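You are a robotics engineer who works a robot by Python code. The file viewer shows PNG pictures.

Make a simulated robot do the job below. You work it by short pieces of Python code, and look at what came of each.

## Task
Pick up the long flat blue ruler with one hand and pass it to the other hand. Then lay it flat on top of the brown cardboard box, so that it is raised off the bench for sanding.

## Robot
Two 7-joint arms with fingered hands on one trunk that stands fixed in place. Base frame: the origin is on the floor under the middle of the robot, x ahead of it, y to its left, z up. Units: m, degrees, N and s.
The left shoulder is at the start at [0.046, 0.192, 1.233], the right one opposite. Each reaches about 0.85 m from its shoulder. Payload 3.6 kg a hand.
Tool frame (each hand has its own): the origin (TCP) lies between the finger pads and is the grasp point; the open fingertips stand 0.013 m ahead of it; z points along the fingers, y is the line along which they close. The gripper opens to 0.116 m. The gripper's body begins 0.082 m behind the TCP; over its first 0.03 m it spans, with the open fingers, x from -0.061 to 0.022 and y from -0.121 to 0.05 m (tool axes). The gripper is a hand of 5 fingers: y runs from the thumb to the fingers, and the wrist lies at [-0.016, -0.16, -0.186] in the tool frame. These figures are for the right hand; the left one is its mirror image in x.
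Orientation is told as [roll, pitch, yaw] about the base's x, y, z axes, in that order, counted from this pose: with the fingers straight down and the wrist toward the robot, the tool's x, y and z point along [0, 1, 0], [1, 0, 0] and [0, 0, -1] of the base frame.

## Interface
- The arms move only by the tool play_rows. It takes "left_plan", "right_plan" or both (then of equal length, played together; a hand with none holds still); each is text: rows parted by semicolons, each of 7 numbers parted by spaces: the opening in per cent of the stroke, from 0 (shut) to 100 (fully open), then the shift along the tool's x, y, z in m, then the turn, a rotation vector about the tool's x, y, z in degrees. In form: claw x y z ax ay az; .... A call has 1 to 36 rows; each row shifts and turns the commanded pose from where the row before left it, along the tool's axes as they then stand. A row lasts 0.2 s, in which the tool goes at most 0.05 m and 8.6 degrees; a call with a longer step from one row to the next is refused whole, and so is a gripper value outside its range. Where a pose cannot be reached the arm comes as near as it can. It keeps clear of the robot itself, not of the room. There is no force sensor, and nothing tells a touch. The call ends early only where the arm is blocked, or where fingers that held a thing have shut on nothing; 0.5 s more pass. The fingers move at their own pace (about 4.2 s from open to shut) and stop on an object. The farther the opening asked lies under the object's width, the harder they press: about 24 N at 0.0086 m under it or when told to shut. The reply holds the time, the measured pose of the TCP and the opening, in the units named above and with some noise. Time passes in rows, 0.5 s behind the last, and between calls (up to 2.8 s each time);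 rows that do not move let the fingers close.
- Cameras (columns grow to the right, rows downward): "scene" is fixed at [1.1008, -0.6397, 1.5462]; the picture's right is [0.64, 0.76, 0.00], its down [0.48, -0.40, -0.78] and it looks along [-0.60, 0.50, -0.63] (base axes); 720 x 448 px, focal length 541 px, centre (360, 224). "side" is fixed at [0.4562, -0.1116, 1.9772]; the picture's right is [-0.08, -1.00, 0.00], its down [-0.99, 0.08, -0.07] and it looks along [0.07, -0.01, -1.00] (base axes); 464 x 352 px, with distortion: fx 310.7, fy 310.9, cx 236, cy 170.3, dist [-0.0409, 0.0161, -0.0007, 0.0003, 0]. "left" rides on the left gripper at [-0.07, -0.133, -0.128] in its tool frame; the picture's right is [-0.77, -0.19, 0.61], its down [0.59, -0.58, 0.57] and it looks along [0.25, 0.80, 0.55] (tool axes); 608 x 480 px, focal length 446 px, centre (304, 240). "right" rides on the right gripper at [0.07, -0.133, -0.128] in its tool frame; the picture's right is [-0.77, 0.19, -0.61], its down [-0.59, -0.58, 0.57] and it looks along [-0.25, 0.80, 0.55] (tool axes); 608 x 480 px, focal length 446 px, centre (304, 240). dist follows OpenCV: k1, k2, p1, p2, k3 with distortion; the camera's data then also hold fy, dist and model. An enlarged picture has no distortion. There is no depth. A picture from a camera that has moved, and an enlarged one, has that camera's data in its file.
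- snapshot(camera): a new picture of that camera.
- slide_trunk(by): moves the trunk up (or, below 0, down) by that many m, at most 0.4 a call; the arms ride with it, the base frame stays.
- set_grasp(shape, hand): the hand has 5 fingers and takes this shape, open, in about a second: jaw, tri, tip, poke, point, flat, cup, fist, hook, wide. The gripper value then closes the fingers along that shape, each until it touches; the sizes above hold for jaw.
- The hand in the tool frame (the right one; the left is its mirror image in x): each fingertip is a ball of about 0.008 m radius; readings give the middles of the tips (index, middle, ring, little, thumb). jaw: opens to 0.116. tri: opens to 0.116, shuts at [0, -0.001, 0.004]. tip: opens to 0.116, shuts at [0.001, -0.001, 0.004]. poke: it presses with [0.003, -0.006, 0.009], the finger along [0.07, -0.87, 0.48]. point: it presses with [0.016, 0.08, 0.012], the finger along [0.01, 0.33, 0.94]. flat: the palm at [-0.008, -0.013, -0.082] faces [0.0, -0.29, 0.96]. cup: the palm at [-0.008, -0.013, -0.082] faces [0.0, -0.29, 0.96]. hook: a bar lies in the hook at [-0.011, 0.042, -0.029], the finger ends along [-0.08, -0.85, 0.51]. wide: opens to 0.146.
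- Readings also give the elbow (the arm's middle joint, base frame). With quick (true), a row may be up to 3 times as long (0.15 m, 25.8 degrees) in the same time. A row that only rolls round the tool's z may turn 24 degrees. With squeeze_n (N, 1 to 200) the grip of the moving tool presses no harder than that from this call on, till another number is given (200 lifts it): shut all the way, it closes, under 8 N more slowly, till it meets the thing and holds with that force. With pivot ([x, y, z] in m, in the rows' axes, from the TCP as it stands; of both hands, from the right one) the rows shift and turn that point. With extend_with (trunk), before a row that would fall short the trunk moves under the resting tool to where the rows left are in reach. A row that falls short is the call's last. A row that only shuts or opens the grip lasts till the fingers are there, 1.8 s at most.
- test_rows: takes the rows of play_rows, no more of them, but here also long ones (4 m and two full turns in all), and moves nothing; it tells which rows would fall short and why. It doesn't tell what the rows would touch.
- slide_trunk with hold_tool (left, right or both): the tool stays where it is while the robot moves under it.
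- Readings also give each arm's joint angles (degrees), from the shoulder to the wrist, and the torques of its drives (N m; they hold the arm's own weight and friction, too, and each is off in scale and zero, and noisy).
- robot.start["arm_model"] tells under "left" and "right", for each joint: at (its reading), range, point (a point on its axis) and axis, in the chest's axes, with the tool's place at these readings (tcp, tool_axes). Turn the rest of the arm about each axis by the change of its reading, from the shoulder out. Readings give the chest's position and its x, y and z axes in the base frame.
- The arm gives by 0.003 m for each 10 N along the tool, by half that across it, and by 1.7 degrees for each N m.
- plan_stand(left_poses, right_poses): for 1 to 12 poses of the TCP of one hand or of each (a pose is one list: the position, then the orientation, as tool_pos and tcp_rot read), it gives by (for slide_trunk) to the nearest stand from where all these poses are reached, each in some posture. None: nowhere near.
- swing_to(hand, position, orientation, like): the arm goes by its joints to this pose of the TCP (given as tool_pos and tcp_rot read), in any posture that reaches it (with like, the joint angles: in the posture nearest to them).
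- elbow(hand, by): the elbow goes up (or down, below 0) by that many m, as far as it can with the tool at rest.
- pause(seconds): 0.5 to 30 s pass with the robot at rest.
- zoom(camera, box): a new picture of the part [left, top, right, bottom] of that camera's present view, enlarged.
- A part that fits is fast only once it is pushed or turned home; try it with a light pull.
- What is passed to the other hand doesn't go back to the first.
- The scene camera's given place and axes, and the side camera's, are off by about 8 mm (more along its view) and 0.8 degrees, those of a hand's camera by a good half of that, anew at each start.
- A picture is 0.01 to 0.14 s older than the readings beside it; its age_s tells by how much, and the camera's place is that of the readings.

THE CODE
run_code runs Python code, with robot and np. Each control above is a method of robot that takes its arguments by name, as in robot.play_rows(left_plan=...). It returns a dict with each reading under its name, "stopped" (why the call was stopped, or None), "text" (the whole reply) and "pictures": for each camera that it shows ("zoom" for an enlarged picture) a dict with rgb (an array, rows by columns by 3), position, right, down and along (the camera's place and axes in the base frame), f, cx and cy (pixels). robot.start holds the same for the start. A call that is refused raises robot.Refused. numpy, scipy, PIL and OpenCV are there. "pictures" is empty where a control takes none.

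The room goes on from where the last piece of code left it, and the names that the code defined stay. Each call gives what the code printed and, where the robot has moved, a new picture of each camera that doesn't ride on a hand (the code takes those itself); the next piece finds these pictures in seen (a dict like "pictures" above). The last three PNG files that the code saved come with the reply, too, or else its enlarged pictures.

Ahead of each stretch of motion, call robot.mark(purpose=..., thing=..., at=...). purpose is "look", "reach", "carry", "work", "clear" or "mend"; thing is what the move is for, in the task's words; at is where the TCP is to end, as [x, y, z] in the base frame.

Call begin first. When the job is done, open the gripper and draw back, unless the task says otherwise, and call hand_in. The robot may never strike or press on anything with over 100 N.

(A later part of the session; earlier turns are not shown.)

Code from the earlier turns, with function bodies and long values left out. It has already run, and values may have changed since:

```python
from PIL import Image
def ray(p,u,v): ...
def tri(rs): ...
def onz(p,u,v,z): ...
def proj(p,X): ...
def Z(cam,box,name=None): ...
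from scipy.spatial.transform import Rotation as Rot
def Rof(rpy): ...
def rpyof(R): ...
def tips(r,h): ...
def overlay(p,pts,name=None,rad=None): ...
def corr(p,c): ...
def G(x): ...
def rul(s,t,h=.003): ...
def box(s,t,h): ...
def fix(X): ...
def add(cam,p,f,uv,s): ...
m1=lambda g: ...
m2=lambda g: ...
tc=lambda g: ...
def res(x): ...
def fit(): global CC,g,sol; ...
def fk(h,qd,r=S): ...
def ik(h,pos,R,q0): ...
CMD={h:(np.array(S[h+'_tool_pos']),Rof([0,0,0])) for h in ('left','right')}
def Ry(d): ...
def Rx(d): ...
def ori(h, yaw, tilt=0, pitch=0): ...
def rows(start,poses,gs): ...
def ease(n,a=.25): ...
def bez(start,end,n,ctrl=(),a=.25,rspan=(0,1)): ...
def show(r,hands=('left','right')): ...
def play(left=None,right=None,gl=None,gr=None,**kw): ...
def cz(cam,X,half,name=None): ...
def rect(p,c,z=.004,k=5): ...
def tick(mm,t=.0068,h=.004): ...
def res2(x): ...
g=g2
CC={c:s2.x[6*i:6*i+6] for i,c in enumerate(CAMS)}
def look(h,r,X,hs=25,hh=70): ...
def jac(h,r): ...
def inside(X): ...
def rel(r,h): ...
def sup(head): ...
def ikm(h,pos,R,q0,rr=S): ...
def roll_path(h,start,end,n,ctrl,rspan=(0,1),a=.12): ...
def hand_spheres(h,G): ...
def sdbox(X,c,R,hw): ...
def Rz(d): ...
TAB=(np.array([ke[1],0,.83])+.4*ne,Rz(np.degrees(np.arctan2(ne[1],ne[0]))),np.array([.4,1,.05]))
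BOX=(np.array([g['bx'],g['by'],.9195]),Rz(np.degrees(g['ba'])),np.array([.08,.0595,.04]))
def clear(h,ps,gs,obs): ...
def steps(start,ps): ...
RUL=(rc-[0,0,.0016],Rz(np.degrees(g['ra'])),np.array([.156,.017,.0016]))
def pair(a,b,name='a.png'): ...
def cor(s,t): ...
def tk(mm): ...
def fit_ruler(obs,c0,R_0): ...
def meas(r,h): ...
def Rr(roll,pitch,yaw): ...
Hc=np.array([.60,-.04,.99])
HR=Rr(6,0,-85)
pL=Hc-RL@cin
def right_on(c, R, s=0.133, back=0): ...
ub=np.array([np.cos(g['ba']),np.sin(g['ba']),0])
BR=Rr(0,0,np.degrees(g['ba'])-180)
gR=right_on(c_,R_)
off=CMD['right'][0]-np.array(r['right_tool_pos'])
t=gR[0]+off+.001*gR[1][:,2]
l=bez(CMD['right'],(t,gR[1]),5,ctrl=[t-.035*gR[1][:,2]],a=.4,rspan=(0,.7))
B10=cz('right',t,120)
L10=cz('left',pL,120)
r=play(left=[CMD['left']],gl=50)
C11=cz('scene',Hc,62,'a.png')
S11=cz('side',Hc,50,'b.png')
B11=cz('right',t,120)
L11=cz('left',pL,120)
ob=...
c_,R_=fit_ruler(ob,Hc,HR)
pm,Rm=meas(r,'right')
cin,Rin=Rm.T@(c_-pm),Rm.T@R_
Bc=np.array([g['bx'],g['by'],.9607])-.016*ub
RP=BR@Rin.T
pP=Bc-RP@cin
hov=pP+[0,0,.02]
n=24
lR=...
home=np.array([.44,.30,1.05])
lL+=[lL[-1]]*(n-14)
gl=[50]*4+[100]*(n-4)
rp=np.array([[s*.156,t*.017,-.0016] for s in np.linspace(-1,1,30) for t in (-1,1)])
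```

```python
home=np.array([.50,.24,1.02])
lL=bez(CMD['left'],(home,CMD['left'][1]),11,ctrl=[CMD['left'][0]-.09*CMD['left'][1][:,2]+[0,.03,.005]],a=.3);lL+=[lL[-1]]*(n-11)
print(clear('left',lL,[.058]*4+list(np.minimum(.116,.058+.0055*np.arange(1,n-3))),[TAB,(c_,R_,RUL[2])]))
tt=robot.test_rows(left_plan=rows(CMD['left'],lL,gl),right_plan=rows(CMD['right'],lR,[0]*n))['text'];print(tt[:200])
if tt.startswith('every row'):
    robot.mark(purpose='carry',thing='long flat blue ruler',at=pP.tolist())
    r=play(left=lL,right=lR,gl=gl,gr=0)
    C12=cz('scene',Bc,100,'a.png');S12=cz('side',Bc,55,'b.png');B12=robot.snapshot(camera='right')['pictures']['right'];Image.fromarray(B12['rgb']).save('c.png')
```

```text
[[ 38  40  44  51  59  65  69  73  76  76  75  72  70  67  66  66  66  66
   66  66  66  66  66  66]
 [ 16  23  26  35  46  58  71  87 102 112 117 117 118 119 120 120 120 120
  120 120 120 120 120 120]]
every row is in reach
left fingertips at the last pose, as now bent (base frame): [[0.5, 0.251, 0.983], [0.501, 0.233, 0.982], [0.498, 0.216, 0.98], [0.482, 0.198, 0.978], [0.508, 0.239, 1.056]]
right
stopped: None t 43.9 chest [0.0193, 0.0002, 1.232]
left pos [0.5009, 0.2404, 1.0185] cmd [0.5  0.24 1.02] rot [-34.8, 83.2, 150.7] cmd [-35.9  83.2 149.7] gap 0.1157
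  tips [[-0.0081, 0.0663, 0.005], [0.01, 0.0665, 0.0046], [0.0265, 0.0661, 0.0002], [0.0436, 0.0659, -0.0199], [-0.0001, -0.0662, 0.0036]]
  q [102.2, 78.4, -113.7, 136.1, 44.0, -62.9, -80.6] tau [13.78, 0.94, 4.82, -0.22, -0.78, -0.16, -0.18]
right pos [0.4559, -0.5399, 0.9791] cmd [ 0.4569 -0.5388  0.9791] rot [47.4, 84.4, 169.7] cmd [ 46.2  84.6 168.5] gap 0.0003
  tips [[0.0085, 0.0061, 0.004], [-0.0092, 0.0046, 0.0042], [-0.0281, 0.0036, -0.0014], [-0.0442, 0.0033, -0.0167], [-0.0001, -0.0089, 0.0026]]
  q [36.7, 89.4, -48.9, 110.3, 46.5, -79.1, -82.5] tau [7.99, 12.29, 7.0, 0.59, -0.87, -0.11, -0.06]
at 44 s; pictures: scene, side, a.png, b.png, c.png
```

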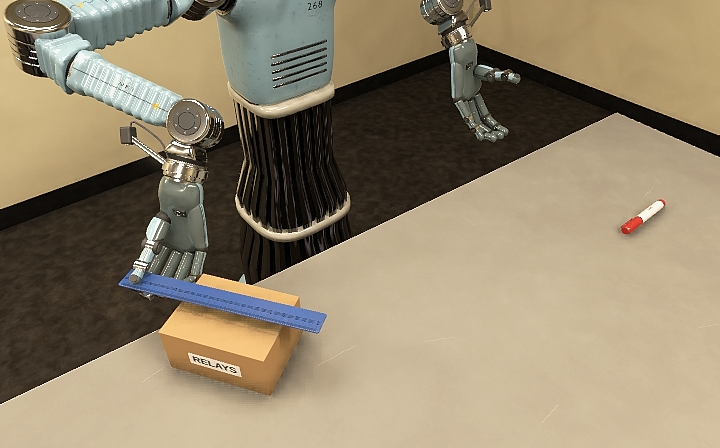

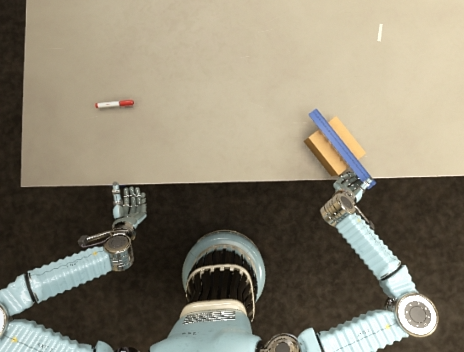

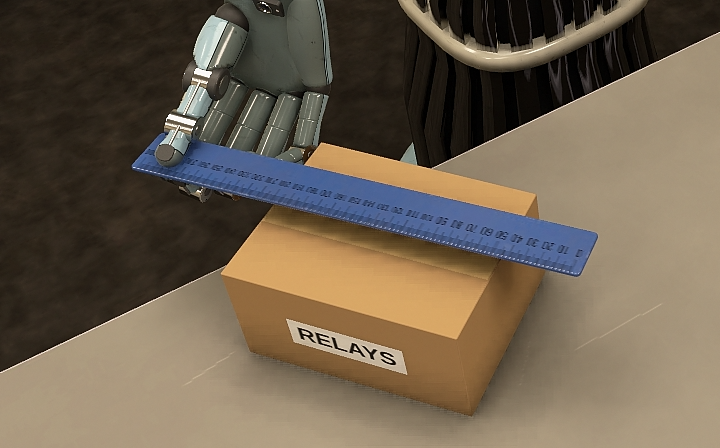

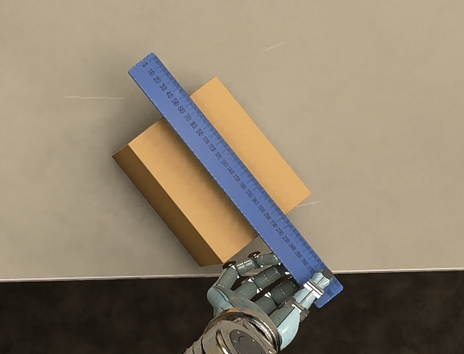

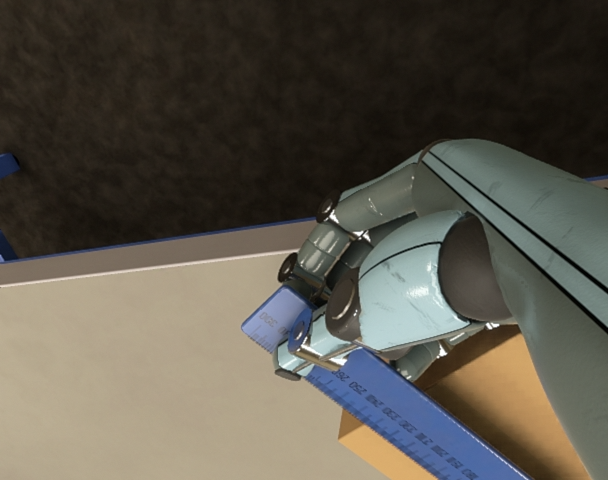

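```python
ob=[('scene',C12,cor(-1,1),(582,277),1),('scene',C12,cor(-1,-1),(599.5,233),1),('scene',C12,cor(1,1),(130,167),1),('scene',C12,cor(1,-1),(163,131.5),2),
('side',S12,cor(-1,1),(153,51.5),1),('side',S12,cor(-1,-1),(126.5,72),1),('side',S12,cor(1,1),(344,288.5),1),('side',S12,cor(1,-1),(318,309.5),1),
('right',B12,cor(1,-1),(284,284),2),('right',B12,cor(1,1),(238.5,328),2)]
c_,R_=fit_ruler(ob,Bc,BR)
pm,Rm=meas(r,'right');print(pm+Rm@cin,Rot.from_matrix(Rm@Rin).as_euler('xyz',degrees=True),Bc,np.degrees(g['ba'])-180)
Z1=cz('side',pP+.04*ub,25);q=corr(Z1,CC['side'])
overlay(q,[box(-1,t,h)(g) for t in np.linspace(-1,1,9) for h in (0,1)],'a.png')
print((tips(r,'right')-BOX[0])@ub)
```

```text
res [-1.6 -0.4  0.7  0.4 -0.3 -0.2 -0.8 -0.3 -1.3 -0.  -0.1 -0.6  1.  -0.4
  1.8 -0.7  1.6 -0.4  1.5 -0.8]
centre [ 0.5674 -0.4653  0.981 ] roll,pitch,yaw [  -1.1831    0.4107 -146.7345]
[ 0.5678 -0.4688  0.9802] [  -0.0406   -0.2078 -147.3005] [ 0.5688 -0.4677  0.9607] -147.2842111525636
[-0.159  -0.1412 -0.1222 -0.106  -0.1493]
at 44 s; pictures: a.png
```

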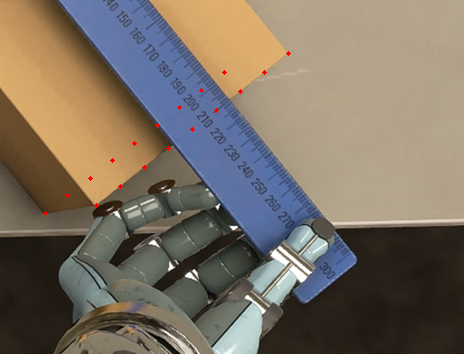

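```python
Rc=Rr(0,0,-147)@Rr(-1,.2,-147).T
t=CMD['right'][0]-.006*ub+[0,0,-.0205]
robot.mark(purpose='carry',thing='long flat blue ruler',at=t.tolist())
l=bez(CMD['right'],(t,Rc@CMD['right'][1]),5,ctrl=[t+[0,0,.015]],a=.5)
r=play(right=l,gr=0)
C13=cz('scene',Bc,80,'a.png');S13=cz('side',Bc,50,'b.png');B13=Z('right',[230,250,560,480],'c.png')
pm,Rm=meas(r,'right');print(pm+Rm@cin,Rot.from_matrix(Rm@Rin).as_euler('xyz',degrees=True))
```

```text
stopped: None t 45.2 chest [0.0193, 0.0002, 1.232]
right pos [0.4526, -0.5424, 0.9592] cmd [ 0.4518 -0.5421  0.9586] rot [50.4, 84.9, 172.7] cmd [ 56.2  85.1 178.5] gap 0.0003
  tips [[0.0085, 0.0061, 0.004], [-0.0092, 0.0046, 0.0042], [-0.0281, 0.0036, -0.0014], [-0.0442, 0.0033, -0.0167], [0.0005, -0.0087, 0.0023]]
  q [34.5, 88.5, -50.0, 110.0, 43.5, -77.2, -80.4] tau [7.79, 12.16, 6.77, 0.23, -0.86, -0.16, -0.05]
[ 0.5645 -0.4712  0.9608] [   0.5001   -0.0189 -147.2886]
at 45 s; pictures: scene, side, a.png, b.png, c.png
```

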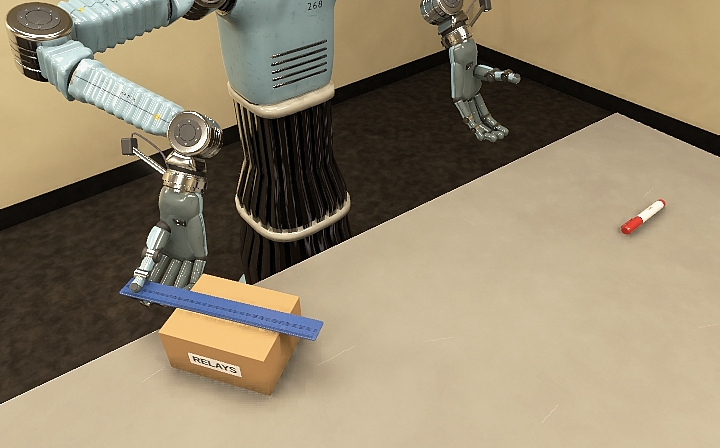

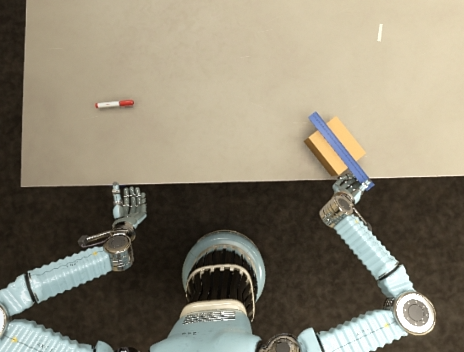

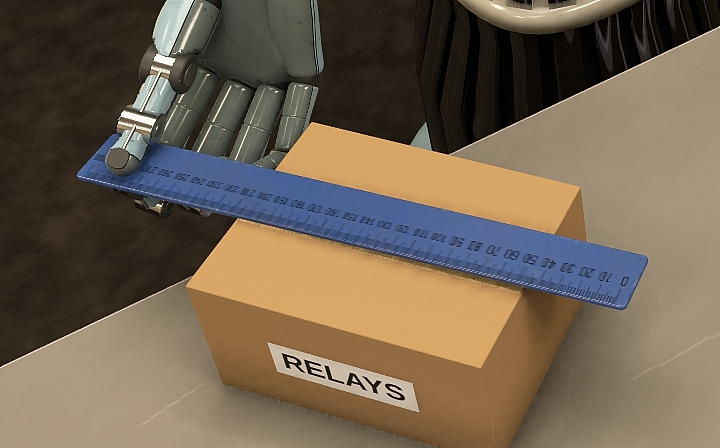

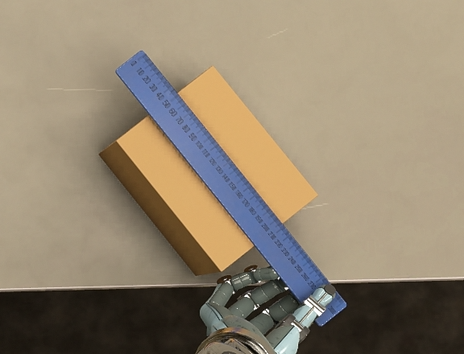

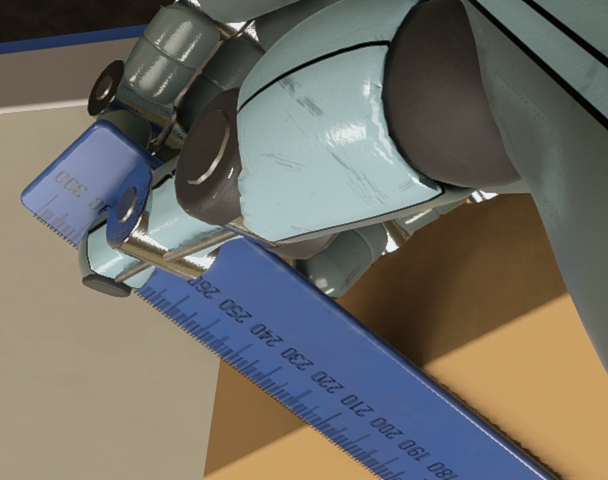

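```python
ob=[('scene',C13,cor(-1,1),(626,311),1),('scene',C13,cor(-1,-1),(649,256),1),('scene',C13,cor(1,1),(75,177),1),('scene',C13,cor(1,-1),(115,133),2),
('side',S13,cor(-1,1),(143,49),1),('side',S13,cor(-1,-1),(114.5,71),1),('side',S13,cor(1,1),(349,304.5),1),('side',S13,cor(1,-1),(321,327),1),
('right',B13,cor(1,-1),(102,117),4),('right',B13,cor(1,1),(17,199),4)]
c_,R_=fit_ruler(ob,Bc,BR);top=g['zt']+g['bH'];print('gap under ruler',c_[2]-.0016-top)
p0,Rp=CMD['right'];zz=Rp[:,2]*[1,1,0]
end=p0-.05*zz-.10*ub+[0,0,.06]
l=[CMD['right']]+bez(CMD['right'],(end,Rp),13,ctrl=[p0-.06*zz-.045*ub],a=.4)
gr=[32]*3+[100]*11
c=clear('right',l,[.037]*3+list(np.minimum(.116,.037+.0055*np.arange(1,12))),[TAB,BOX,(c_,R_,RUL[2])]);print(c)
tt=robot.test_rows(right_plan=rows(CMD['right'],l,gr))['text'];print(tt[:200])
if tt.startswith('every row') and c_[2]-.0016-top<.002 and c.min()>=4:
    robot.mark(purpose='clear',thing='long flat blue ruler',at=end.tolist())
    r=play(right=l,gr=gr)
    C14=cz('scene',Bc,80,'a.png');S14=cz('side',Bc,50,'b.png')
```

```text
res [-0.6 -0.5  1.1  0.5 -1.4 -0.1 -1.3 -0.6 -1.1 -0.4  0.1 -1.   0.3 -0.
  1.2 -0.2  1.4 -0.5  1.6 -1.4]
centre [ 0.5623 -0.4687  0.9622] roll,pitch,yaw [  -1.5637    0.9215 -146.7686]
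gap under ruler 0.002029163384435151
[[ 19  21  25  31  39  51  64  78  91 104 113 119 123 124]
 [ 16  19  25  34  43  54  66  79  92 103 112 119 123 125]
 [  4   5   8  14  20  21  25  28  32  38  44  48  52  53]]
every row is in reach
right fingertips at the last pose, as now bent (base frame): [[0.335, -0.562, 1.013], [0.35, -0.553, 1.013], [0.363, -0.538, 1.013], [0.368, -0.516, 1.014], [0.343, -0.557, 1.027
at 45 s; pictures: scene, side
```

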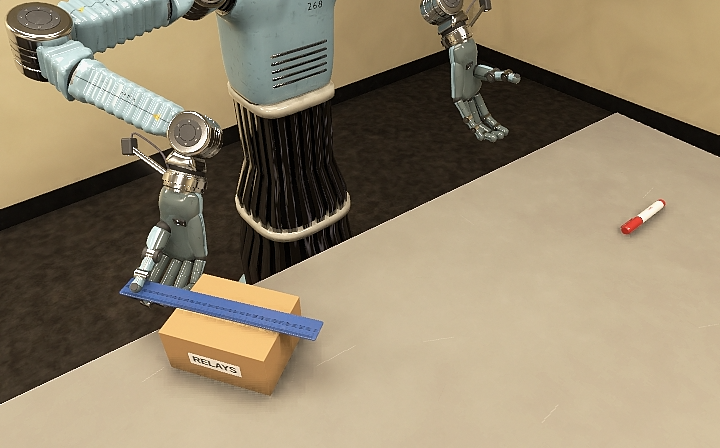

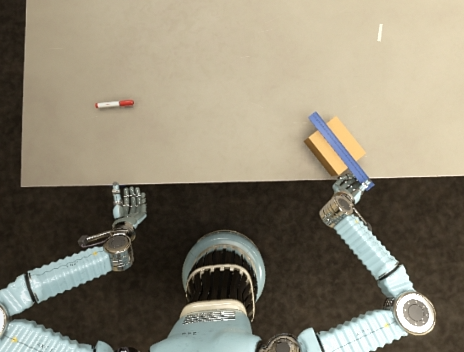

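```python
p1=(p0+[0,0,-.0015],Rp)
l=[p1]*3+bez(p1,(end,Rp),13,ctrl=[p1[0]-.06*zz-.045*ub],a=.4)
gr=[0,0]+[38]*3+[100]*11
print(clear('right',l[2:],[.044]*3+list(np.minimum(.116,.044+.0055*np.arange(1,12))),[TAB,BOX,(c_-[0,0,.002],Rr(0,0,-146.8),RUL[2])]))
robot.mark(purpose='clear',thing='long flat blue ruler',at=end.tolist())
r=play(right=l,gr=gr)
C14=cz('scene',Bc,80,'a.png');S14=cz('side',Bc,50,'b.png')
Image.fromarray(overlay(corr(C14,CC['scene']),[box(s,t,h)(g) for s in (-1,1) for t in (-1,1) for h in (0,1)])).save('a.png')
```

```text
[[ 17  19  24  28  37  49  62  76  89 102 111 117 121 122]
 [ 16  19  25  34  43  55  67  80  92 104 113 119 123 125]
 [  6   7  10  16  22  26  29  31  34  39  44  49  52  54]]
stopped: None t 49.4 chest [0.0191, 0.0003, 1.232]
right pos [0.3399, -0.5535, 1.018] cmd [ 0.3411 -0.5539  1.0186] rot [55.5, 85.0, 177.5] cmd [ 56.2  85.1 178.5] gap 0.1159
  tips [[0.009, 0.0653, 0.0048], [-0.0092, 0.0658, 0.0044], [-0.0284, 0.0673, -0.0003], [-0.0441, 0.0641, -0.0185], [0.0002, -0.0672, 0.004]]
  q [24.6, 117.8, -50.6, 131.6, 49.3, -63.1, -68.4] tau [4.69, 11.11, 5.36, -0.66, -0.77, -0.56, -0.03]
at 49 s; pictures: scene, side, b.png, a.png
```

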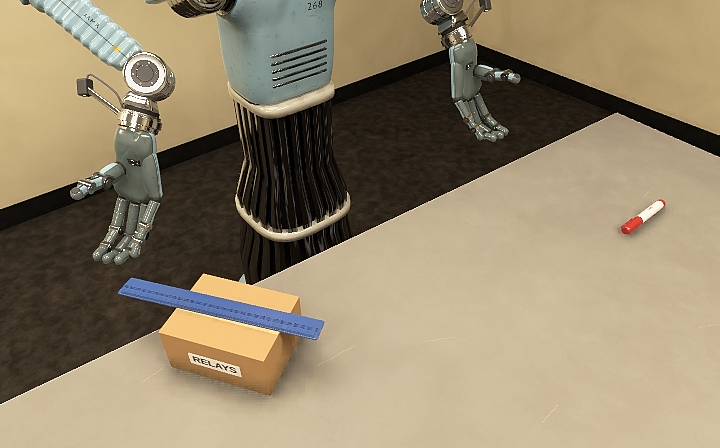

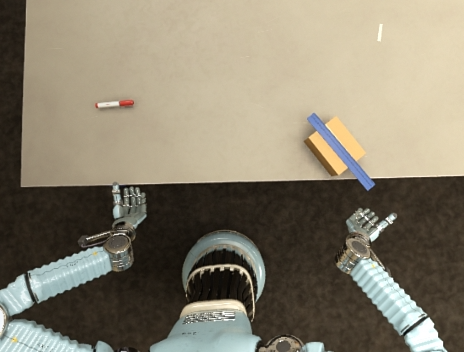

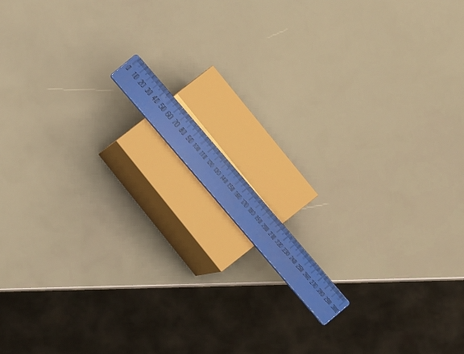

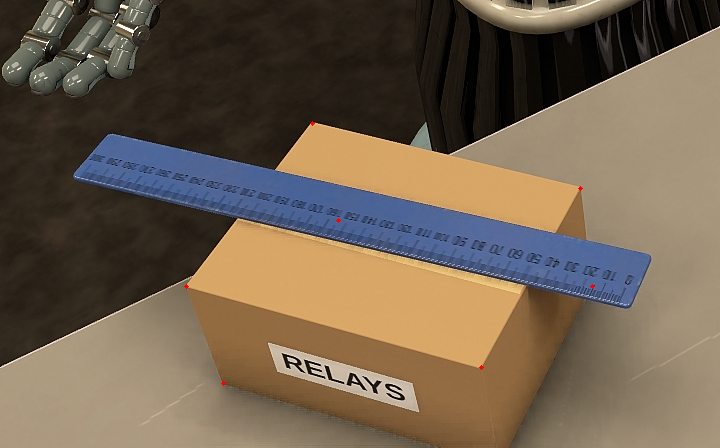

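```python
ob=[('scene',C14,cor(-1,1),(630,309),1),('scene',C14,cor(-1,-1),(653,254.5),1),('scene',C14,cor(1,1),(72,177.5),1),('scene',C14,cor(1,-1),(110,133),1),
('side',S14,cor(-1,1),(137.5,53),1),('side',S14,cor(-1,-1),(109.5,75.5),1),('side',S14,cor(1,1),(351.5,303),1),('side',S14,cor(1,-1),(324,326.5),1)]
c_,R_=fit_ruler(ob,Bc,BR);print((c_-BOX[0])@BOX[1])
```

```text
res [-0.1 -0.5  0.   0.6 -0.4  0.2 -0.4 -0.3 -0.9 -0.1  0.3 -0.6 -0.7  0.4
 -0.  -0.2]
centre [ 0.5611 -0.4673  0.9602] roll,pitch,yaw [  -0.9979   -0.0572 -145.5817]
[-0.0222  0.0045  0.0407]
at 49 s; pictures: none, as the robot has not moved
```

Request:
hand_in()

```text
Handed in.
```

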